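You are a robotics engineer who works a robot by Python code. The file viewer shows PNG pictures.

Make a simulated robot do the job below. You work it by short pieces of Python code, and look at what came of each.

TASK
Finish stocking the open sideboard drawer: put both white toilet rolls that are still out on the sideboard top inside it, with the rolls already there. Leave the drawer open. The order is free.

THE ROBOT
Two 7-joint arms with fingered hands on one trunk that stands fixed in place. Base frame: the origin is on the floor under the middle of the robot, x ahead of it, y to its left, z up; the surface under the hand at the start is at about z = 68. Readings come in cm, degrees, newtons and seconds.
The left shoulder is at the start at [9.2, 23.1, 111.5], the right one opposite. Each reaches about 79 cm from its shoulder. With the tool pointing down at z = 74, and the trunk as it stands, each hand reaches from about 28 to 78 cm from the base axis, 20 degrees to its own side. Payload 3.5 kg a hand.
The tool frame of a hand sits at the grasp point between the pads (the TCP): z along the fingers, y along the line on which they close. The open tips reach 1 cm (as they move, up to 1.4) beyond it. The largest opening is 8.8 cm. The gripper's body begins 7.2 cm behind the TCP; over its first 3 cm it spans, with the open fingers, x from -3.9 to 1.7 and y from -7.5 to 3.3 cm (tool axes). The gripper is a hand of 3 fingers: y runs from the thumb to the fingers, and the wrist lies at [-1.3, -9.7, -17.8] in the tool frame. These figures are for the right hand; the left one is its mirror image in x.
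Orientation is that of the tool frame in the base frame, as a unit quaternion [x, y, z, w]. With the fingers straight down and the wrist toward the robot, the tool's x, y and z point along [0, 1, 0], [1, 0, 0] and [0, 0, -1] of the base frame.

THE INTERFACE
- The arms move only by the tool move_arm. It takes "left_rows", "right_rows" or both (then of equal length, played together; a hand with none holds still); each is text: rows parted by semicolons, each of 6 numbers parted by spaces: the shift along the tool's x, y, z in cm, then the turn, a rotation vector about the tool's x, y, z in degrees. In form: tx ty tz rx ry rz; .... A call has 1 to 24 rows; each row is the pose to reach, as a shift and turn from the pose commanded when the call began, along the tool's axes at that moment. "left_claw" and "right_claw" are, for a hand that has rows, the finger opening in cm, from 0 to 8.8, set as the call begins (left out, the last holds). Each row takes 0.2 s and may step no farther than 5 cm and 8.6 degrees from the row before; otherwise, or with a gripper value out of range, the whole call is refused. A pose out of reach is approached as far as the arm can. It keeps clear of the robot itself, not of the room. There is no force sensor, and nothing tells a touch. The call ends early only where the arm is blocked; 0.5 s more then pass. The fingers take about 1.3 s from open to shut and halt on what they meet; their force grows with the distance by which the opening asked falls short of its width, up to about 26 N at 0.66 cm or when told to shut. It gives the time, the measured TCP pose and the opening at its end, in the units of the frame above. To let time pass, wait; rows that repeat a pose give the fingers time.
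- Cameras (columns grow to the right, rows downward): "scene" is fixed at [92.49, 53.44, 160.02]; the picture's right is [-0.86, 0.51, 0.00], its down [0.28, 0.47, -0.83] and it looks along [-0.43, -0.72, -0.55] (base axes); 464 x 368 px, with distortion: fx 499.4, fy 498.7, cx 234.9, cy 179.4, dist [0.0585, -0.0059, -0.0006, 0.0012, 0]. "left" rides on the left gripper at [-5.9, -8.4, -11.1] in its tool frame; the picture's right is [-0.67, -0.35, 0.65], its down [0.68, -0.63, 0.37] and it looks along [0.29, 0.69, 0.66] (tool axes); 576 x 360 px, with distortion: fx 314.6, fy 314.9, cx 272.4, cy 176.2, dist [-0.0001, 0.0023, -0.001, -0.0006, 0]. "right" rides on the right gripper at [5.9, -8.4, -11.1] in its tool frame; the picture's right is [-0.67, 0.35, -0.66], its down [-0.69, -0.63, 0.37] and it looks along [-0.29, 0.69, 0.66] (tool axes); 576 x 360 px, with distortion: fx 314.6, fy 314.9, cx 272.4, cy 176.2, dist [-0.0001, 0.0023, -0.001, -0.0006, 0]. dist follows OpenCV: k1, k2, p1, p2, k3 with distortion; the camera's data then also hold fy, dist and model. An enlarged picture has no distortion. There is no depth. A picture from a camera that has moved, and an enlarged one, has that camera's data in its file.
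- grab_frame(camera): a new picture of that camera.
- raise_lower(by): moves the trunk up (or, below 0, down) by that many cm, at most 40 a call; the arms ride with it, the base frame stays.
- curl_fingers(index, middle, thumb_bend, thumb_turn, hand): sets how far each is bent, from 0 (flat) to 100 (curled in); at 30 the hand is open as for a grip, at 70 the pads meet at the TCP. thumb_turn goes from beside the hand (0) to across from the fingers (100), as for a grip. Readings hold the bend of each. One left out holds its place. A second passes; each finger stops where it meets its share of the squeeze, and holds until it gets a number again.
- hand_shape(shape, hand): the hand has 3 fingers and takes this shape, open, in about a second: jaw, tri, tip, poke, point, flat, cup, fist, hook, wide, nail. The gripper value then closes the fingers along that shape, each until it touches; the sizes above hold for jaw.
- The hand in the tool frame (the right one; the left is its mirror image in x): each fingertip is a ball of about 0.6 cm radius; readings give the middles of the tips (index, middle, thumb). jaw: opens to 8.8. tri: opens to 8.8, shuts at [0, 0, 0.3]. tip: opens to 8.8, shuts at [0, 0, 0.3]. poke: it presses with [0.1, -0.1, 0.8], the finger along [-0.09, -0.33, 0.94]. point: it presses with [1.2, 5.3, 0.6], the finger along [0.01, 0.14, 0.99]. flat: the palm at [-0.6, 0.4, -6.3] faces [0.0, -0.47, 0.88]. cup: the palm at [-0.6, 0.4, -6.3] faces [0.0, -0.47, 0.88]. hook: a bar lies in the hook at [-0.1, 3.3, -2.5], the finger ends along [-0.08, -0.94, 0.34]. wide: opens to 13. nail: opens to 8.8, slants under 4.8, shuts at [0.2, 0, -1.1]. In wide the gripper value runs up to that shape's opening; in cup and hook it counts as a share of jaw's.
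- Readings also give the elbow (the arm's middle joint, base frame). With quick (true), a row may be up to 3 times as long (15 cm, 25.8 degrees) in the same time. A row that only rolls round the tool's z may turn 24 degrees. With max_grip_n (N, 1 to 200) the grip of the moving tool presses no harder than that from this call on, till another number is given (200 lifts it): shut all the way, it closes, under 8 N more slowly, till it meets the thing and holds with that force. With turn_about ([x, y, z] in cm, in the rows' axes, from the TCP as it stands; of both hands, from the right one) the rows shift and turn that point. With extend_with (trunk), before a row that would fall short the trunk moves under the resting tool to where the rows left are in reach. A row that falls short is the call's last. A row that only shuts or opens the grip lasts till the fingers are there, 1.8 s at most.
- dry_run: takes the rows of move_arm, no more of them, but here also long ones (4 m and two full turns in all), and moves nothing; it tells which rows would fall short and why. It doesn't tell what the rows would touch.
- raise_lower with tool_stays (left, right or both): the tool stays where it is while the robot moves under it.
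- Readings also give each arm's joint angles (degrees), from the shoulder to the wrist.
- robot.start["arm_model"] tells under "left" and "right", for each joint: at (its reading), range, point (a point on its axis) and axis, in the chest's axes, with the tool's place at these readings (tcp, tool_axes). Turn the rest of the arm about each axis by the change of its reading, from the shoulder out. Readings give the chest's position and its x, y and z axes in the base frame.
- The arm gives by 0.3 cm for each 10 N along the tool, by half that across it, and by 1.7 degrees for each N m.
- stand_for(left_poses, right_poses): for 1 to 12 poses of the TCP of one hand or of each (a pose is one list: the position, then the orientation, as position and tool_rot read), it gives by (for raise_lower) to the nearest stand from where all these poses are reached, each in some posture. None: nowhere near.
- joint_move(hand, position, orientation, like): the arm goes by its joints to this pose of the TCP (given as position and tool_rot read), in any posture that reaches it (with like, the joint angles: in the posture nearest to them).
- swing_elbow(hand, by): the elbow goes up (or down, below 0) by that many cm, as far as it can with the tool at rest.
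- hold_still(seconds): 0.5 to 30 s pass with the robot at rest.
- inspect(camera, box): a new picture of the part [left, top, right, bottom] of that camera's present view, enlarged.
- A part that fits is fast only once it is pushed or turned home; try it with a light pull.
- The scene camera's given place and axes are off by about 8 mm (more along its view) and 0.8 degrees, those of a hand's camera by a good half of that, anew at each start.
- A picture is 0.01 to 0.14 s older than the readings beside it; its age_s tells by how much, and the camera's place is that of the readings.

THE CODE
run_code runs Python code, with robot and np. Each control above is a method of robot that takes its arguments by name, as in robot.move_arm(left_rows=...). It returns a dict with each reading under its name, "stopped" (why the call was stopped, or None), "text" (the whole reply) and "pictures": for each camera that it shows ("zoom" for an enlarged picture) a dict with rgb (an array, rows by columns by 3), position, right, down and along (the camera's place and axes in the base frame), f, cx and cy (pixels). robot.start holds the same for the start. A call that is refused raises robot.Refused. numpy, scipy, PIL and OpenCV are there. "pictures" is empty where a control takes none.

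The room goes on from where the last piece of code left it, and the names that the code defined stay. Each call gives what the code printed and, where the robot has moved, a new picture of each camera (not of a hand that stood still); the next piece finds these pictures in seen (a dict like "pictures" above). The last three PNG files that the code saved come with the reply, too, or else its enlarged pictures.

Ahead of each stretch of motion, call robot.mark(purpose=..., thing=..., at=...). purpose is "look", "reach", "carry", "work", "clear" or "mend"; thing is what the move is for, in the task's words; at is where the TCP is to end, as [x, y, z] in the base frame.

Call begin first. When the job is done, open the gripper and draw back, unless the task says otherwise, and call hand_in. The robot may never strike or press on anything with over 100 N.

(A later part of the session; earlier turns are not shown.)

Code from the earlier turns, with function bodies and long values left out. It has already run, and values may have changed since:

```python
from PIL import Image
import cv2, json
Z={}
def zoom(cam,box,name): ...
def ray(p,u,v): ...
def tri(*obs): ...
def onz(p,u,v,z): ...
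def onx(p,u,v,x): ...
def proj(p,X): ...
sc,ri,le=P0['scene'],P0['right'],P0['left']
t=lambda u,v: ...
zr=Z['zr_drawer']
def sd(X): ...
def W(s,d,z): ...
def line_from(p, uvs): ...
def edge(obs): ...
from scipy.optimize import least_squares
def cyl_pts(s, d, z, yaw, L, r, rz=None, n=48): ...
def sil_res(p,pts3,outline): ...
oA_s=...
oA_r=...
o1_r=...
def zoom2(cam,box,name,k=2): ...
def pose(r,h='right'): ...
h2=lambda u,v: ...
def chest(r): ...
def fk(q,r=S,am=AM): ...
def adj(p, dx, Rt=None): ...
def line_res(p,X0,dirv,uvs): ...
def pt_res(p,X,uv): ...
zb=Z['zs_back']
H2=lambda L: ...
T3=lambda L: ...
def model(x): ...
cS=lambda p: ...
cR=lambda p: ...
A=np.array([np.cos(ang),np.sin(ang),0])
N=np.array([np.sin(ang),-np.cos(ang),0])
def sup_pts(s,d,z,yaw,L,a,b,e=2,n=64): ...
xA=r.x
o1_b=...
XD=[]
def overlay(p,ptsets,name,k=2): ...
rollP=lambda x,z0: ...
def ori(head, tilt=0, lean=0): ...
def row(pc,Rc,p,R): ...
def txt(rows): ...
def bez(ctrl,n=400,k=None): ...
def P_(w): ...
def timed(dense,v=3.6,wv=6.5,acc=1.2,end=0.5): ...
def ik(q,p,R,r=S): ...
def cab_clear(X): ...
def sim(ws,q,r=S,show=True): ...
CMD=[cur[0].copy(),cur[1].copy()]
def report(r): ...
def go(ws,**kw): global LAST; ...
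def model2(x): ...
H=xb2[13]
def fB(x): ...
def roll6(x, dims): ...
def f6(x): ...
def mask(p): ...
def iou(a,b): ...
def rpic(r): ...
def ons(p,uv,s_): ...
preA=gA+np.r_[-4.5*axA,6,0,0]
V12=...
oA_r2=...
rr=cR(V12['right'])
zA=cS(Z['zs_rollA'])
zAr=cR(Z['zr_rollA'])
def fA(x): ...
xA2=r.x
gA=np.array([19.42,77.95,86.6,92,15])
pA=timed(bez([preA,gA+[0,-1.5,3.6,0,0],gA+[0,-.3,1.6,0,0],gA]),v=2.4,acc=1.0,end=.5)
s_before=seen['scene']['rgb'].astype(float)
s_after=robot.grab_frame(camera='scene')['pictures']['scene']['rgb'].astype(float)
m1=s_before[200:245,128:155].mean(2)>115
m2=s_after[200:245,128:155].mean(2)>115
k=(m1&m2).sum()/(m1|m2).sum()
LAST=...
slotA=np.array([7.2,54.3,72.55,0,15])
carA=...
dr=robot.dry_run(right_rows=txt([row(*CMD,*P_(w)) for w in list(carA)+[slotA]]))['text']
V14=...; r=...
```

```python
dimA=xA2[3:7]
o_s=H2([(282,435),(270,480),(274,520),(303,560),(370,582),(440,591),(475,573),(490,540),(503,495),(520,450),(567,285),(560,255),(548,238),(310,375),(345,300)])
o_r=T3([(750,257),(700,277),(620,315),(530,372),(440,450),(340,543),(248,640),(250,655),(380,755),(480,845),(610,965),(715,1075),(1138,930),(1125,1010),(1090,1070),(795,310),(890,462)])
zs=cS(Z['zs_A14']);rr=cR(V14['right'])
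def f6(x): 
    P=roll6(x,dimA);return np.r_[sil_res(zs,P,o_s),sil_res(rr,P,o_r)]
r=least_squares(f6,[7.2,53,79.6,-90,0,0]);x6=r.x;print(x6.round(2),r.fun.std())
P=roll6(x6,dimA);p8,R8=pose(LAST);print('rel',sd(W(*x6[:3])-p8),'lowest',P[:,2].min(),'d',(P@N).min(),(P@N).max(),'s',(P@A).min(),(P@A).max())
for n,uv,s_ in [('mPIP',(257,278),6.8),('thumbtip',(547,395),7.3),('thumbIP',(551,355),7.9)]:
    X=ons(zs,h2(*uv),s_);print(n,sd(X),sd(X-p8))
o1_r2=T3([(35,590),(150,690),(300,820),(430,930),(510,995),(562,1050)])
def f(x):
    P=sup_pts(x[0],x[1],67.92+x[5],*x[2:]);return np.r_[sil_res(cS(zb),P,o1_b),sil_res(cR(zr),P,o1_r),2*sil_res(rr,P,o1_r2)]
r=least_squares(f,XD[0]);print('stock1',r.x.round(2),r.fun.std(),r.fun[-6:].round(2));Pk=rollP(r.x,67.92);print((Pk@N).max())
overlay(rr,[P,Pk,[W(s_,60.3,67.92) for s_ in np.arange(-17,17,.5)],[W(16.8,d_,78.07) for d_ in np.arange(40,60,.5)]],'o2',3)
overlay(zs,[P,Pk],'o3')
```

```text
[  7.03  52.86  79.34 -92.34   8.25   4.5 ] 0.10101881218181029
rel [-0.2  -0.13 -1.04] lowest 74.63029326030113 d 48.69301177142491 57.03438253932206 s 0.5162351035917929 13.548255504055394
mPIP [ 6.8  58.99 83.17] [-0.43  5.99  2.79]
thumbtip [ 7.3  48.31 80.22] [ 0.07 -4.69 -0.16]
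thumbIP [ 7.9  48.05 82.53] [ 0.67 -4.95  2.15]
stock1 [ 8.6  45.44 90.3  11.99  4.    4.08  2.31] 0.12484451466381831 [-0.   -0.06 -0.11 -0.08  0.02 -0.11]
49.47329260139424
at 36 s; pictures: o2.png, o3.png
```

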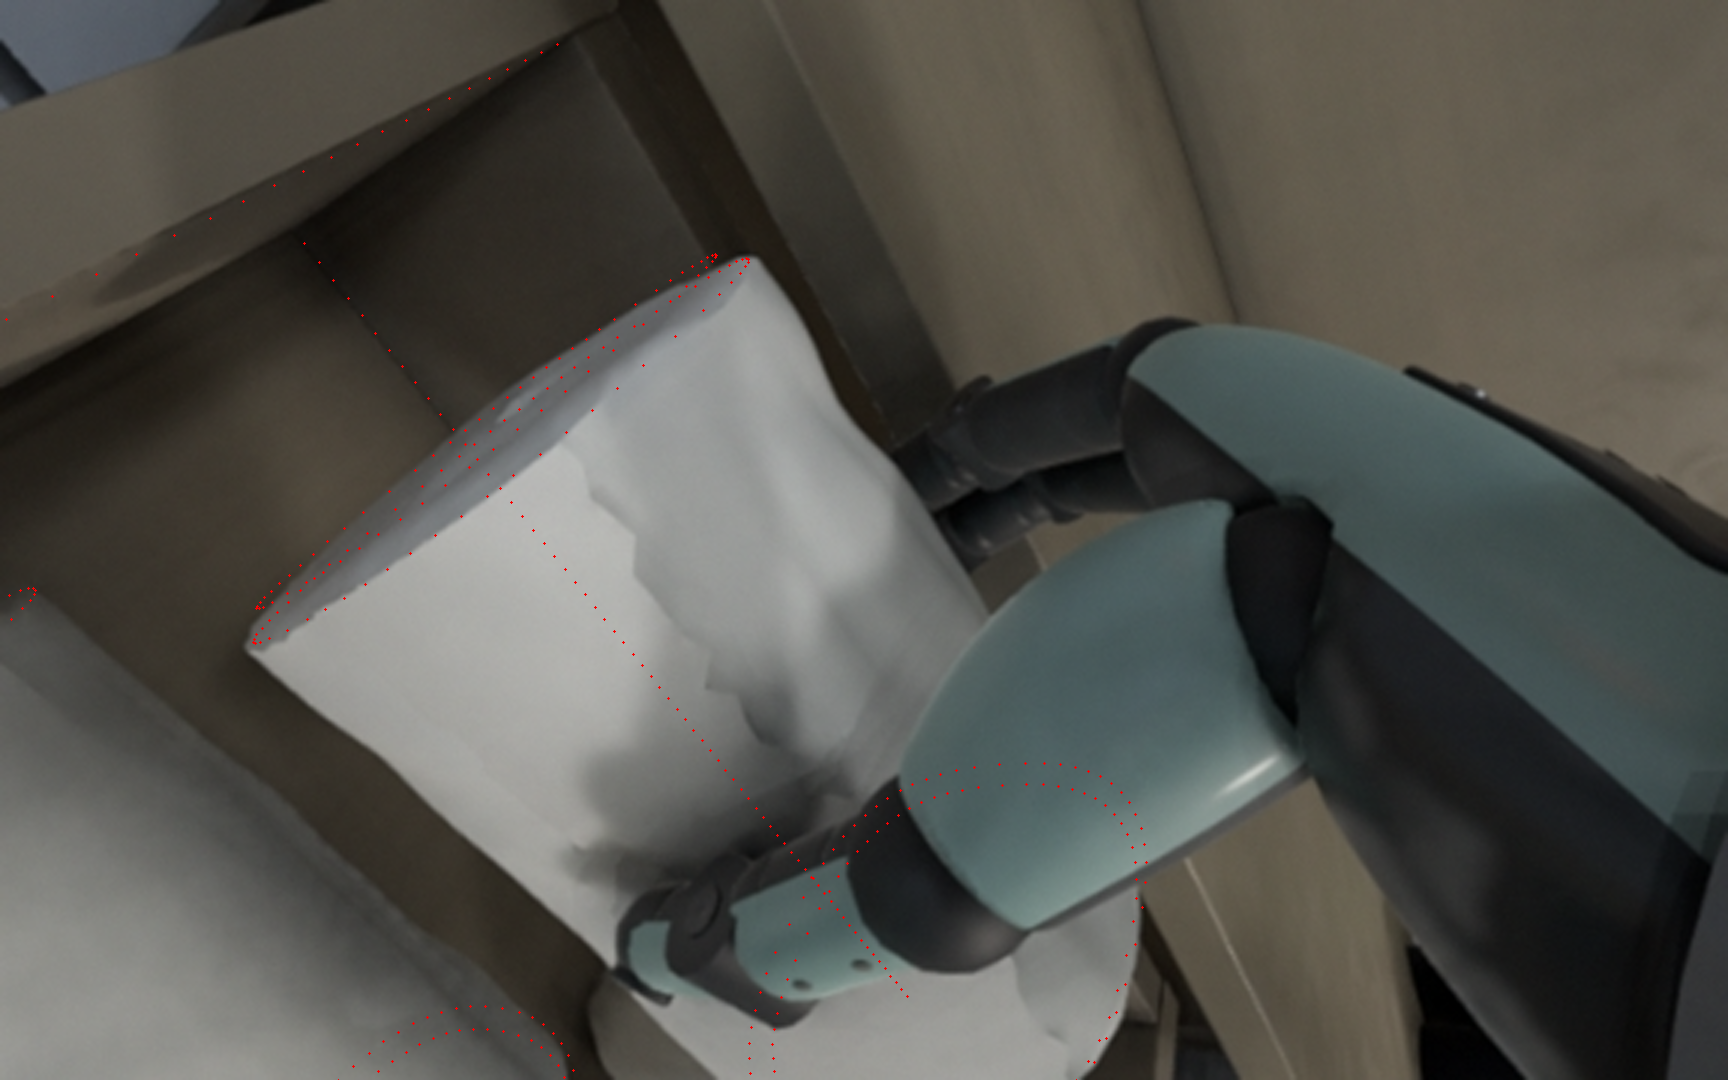

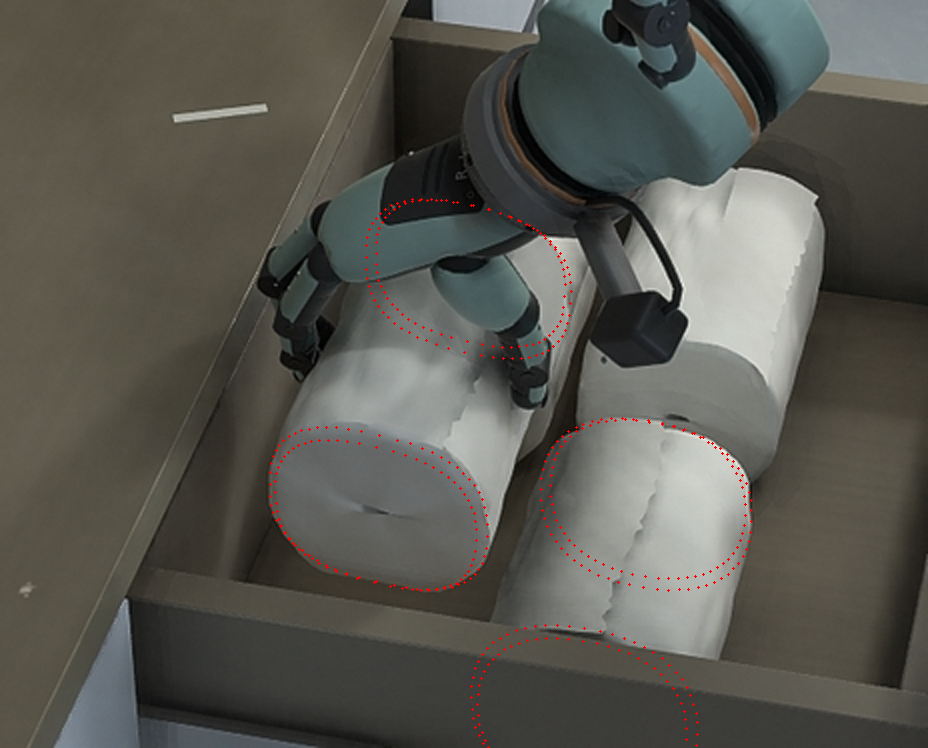

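```python
down=[[7.3,53.05,79.5,0.3,14.2],[7.45,53.15,78.0,1,12.3],[7.6,53.35,76.6,1.6,10.4],[7.7,53.8,75.4,2,9],[7.75,54.15,74.4,2,8.2],[7.75,54.25,73.6,2,8],[7.75,54.25,73.1,2,8],[7.75,54.25,72.9,2,8]]
dr=robot.dry_run(right_rows=txt([row(*CMD,*P_(w)) for w in down]))['text'];print(dr)
if 'every row' in dr:
    r=go(down)
    V15={'right':rpic(r)}
    zoom2('scene',[185,180,295,285],'zs_A15')
```

```text
every row is in reach
right fingertips at the last pose, as now bent (base frame): [[46.9, -35.3, 72.5], [45.9, -36.2, 72.7], [41.0, -30.3, 72.6]]
t 38.0 stopped None tcp [ 7.56 54.54 72.84] cmd [ 7.75 54.25 72.9 ] rot err [-0.1 -0.3  0.1] w 6.27 bend [41.0, 42.0, 40.0, 98.0] tips [[0.54, 3.79, 0.28], [-0.94, 3.66, 0.27], [0.16, -4.07, 0.23]] q [45.3, 68.1, -61.0, 120.8, 65.9, -116.0, 145.2] elbow [-18.62  50.58  99.21] chest [3.61, -0.19, 109.48]
at 38 s; pictures: scene, right, zs_A15.png
```

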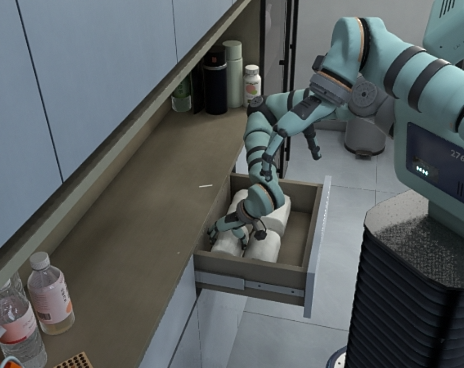

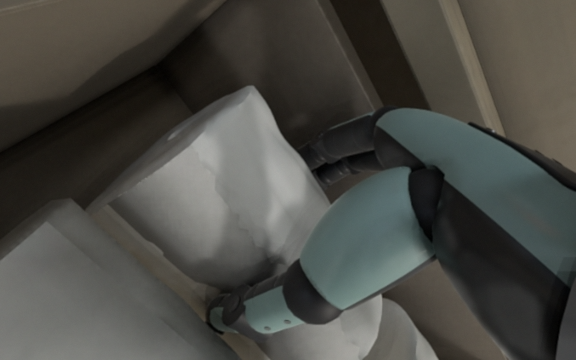

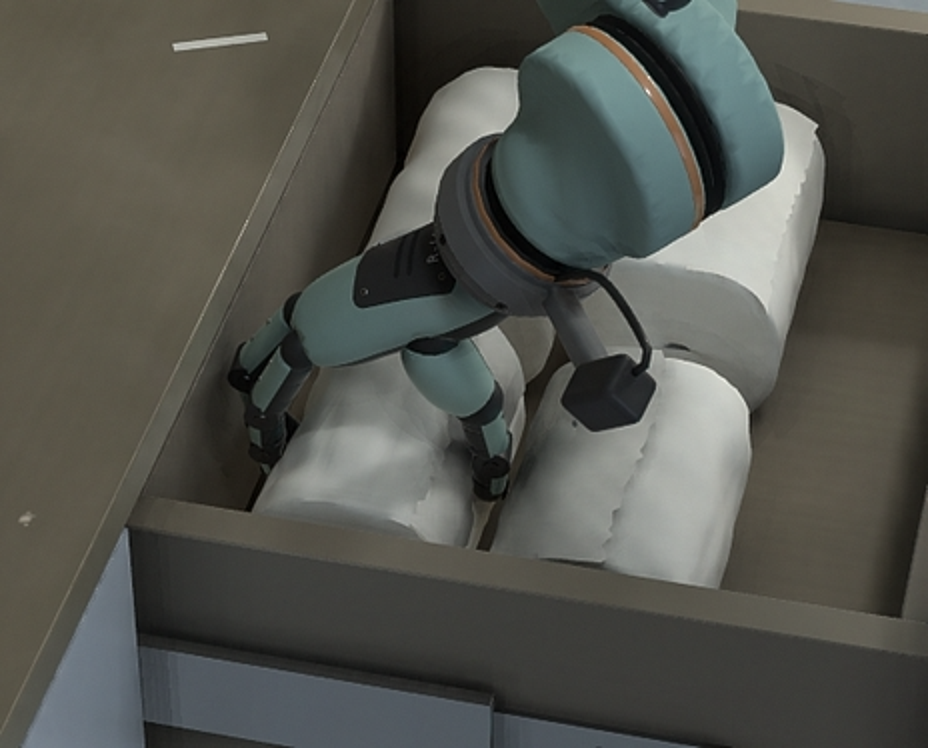

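```python
up=[[7.75,54.15,73.5,2,8],[7.75,53.95,74.5,2,8],[7.7,53.4,75.7,2,8],[7.6,52.75,77.2,2,8],[7.3,52.25,79.2,3,8],[6.9,51.9,81.6,5,8]]
away=[[6.4,51.6,83.8,9,7.5],[5.7,51.4,86.5,14.5,7],[5,51.3,89.3,20.5,6.5],[4.4,51.3,91.7,26,6],[4.1,51.3,93.3,29,5.6],[4,51.3,94,30,5.5]]
dr=robot.dry_run(right_rows=txt([row(*CMD,*P_(w)) for w in up+away]))['text'];print(dr)
if 'every row' in dr:
    robot.mark(purpose='clear',thing='second white toilet roll in the drawer: let go and draw back',at=[float(v) for v in W(*away[-1][:3]).round(1)])
    r=robot.curl_fingers(index=34,middle=36,thumb_bend=35,hand='right');LAST=r;report(r)
    if r['right_gripper_width']>6.9:
        r=go(up)
        if r['stopped'] is None: r=go(away,right_claw=9.5)
    zoom2('scene',[180,160,345,325],'zs_end')
```

```text
right hand would fall short: row 9, 10, 11, 12 (row 9: joint 4 at its end (1 is at the shoulder); short by 0.4 cm and 1.0 degrees; another posture of the arm reaches the last pose; with extend_with the robot looks for a place from which the rows are in reach)
right fingertips at the last pose, as now bent (base frame): [[42.9, -34.1, 93.6], [42.4, -35.4, 93.7], [35.3, -32.5, 93.7]]
at 38 s; pictures: scene
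```

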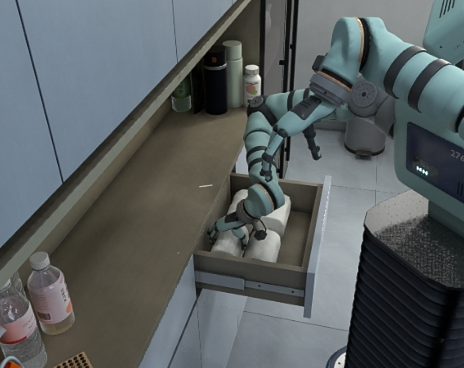

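```python
up=[[7.75,54.15,73.5,2,8],[7.75,53.95,74.5,2,8],[7.75,53.4,75.7,2,8],[7.75,52.75,77.2,2,8.5],[7.8,52.25,79.2,3,9],[7.9,52.0,81.6,5,10]]
away=[[8.1,52,83.8,9,11],[8.4,52.3,86.5,14.5,12.2],[8.8,52.8,89.3,20.5,13.4],[9.2,53.4,91.7,26,14.3],[9.4,53.8,93.3,29,14.8],[9.5,54,94,30,15]]
dr=robot.dry_run(right_rows=txt([row(*CMD,*P_(w)) for w in up+away]))['text'];print(dr)
if 'every row' in dr:
    robot.mark(purpose='clear',thing='second white toilet roll in the drawer: let go and draw back',at=[float(v) for v in W(*away[-1][:3]).round(1)])
    r=robot.curl_fingers(index=34,middle=36,thumb_bend=35,hand='right');LAST=r;report(r)
    if r['right_gripper_width']>6.9:
        r=go(up)
        if r['stopped'] is None: r=go(away,right_claw=9.5)
    zoom2('scene',[180,160,345,325],'zs_end')
```

```text
every row is in reach
right fingertips at the last pose, as now bent (base frame): [[48.7, -32.2, 93.5], [48.2, -33.4, 93.9], [41.1, -30.5, 93.7]]
t 39.2 stopped None tcp [ 7.51 54.43 72.69] cmd [ 7.75 54.25 72.9 ] rot err [-0.3 -0.3  0.1] w 7.4 bend [35.0, 34.0, 36.0, 98.0] tips [[0.5, 4.4, 0.34], [-0.87, 4.53, 0.28], [-0.05, -4.43, 0.3]] q [45.3, 68.0, -61.1, 120.9, 65.9, -116.2, 145.5] elbow [-18.62  50.58  99.21] chest [3.58, 0.04, 109.52]
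t 41.0 stopped None tcp [ 7.84 51.95 81.72] cmd [ 7.9 52.  81.6] rot err [-0.1  0.2  0.2] w 7.66 bend [32.0, 36.0, 36.0, 98.0] tips [[0.42, 4.66, 0.3], [-0.9, 4.28, 0.34], [0.04, -4.45, 0.28]] q [54.1, 73.8, -57.9, 133.4, 87.7, -132.3, 154.2] elbow [-17.55  51.87 103.54] chest [3.59, 0.02, 109.52]
t 42.5 stopped None tcp [ 9.45 54.14 93.99] cmd [ 9.5 54.  94. ] rot err [-0.  -0.2 -0.1] w 9.41 bend [29.0, 28.0, 38.0, 97.0] tips [[0.45, 5.28, 0.03], [-0.9, 5.43, 0.29], [-0.03, -5.48, -0.01]] q [62.7, 84.8, -43.0, 136.5, 97.3, -122.0, 115.5] elbow [-20.22  51.63 110.61] chest [3.6, 0.01, 109.52]
at 43 s; pictures: scene, right, zs_end.png
```

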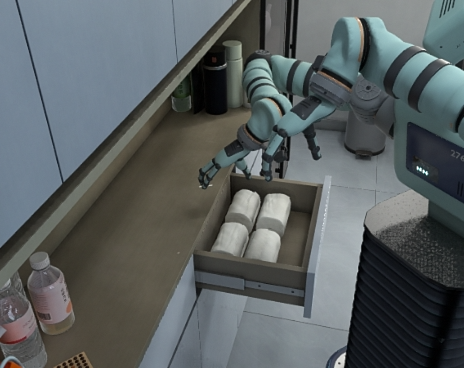

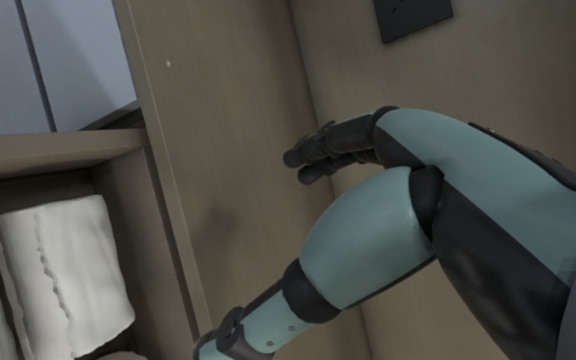

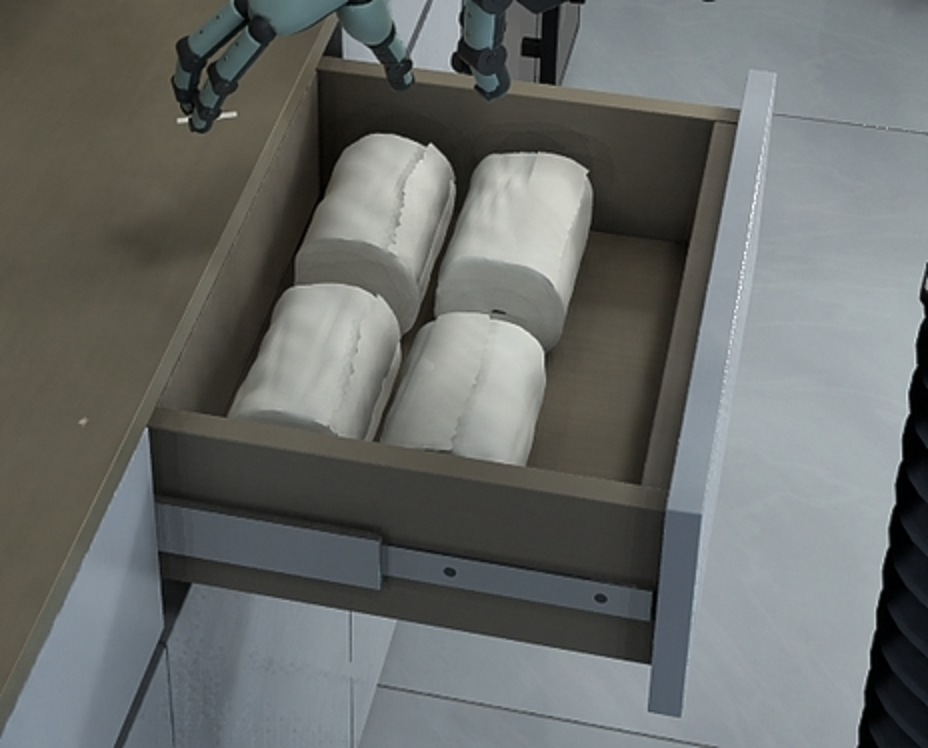

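```python
a=Z['zs_drawer']['rgb'];b=Z['zs_end']['rgb']
def shift(a,b,box):
    l,t_,r_,bo=box;g=lambda x:cv2.cvtColor(x,cv2.COLOR_RGB2GRAY)
    m=cv2.matchTemplate(g(b)[t_-8:bo+8,l-8:r_+8],g(a)[t_:bo,l:r_],cv2.TM_CCOEFF_NORMED);y,x=np.unravel_index(m.argmax(),m.shape);return x-8,y-8,round(float(m.max()),2)
print('drawer front',shift(a,b,(310,230,365,360)),'stock far',shift(a,b,(250,70,305,150)),'stock near',shift(a,b,(225,150,280,235)))
e=seen['scene']['rgb'];s0=sc['rgb']
print('left bottles',shift(s0,e,(10,245,80,350)),'right bottles',shift(s0,e,(168,70,222,118)))
Image.fromarray(np.hstack([s0,e])).resize((1856,736),Image.BICUBIC).save('cmp.png')
```

```text
drawer front (np.int64(0), np.int64(0), 1.0) stock far (np.int64(0), np.int64(0), 1.0) stock near (np.int64(0), np.int64(0), 0.99)
left bottles (np.int64(0), np.int64(0), 0.99) right bottles (np.int64(0), np.int64(0), 1.0)
at 43 s; pictures: cmp.png
```

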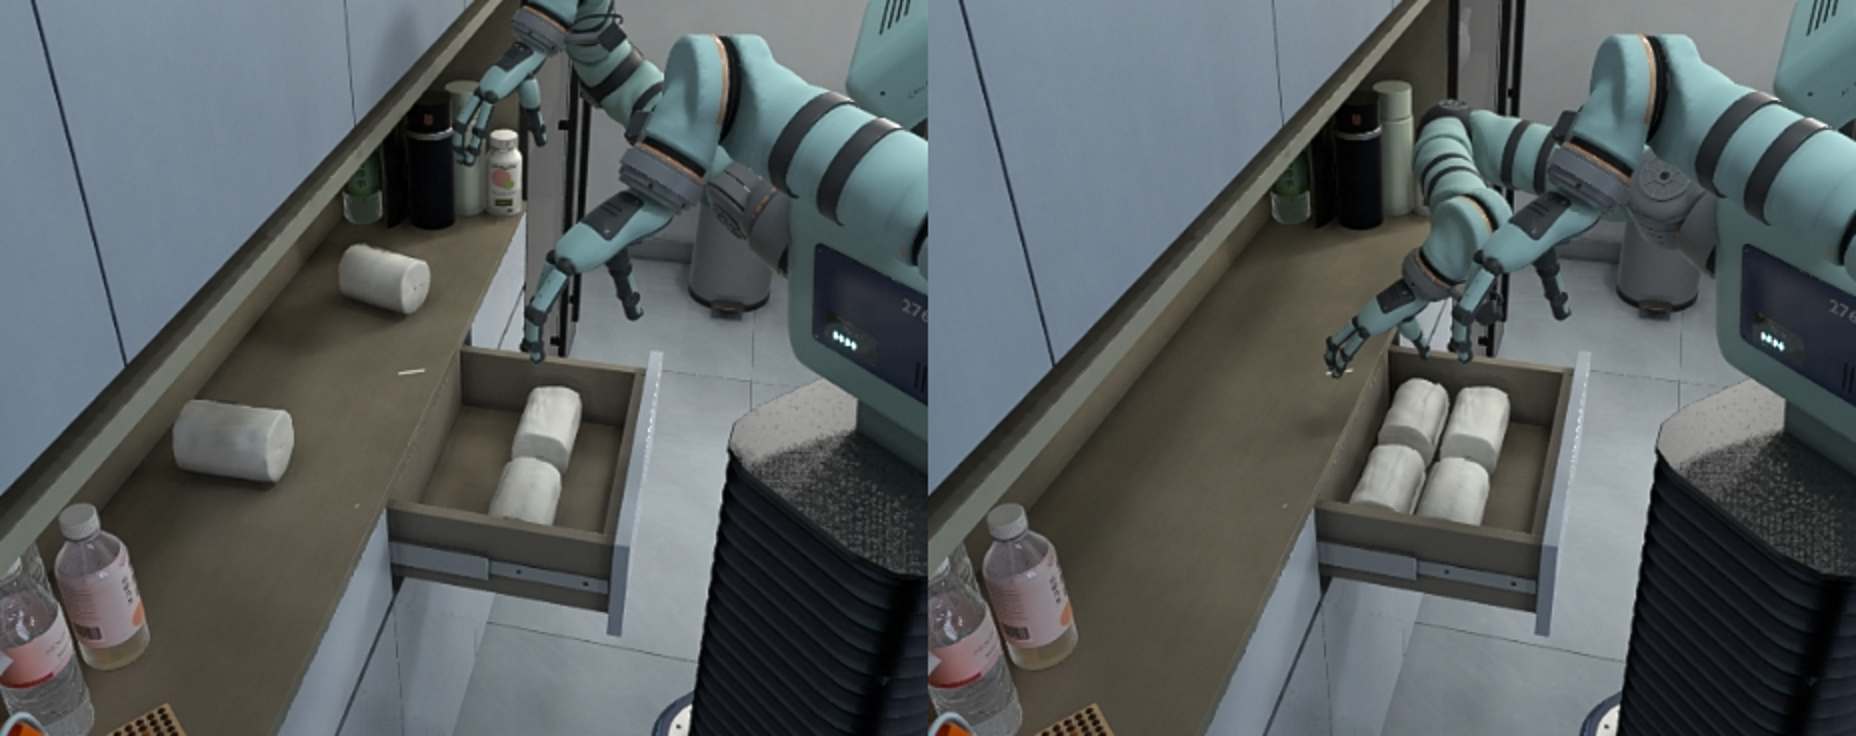

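Request:
hand_in()

```text
Handed in.
```

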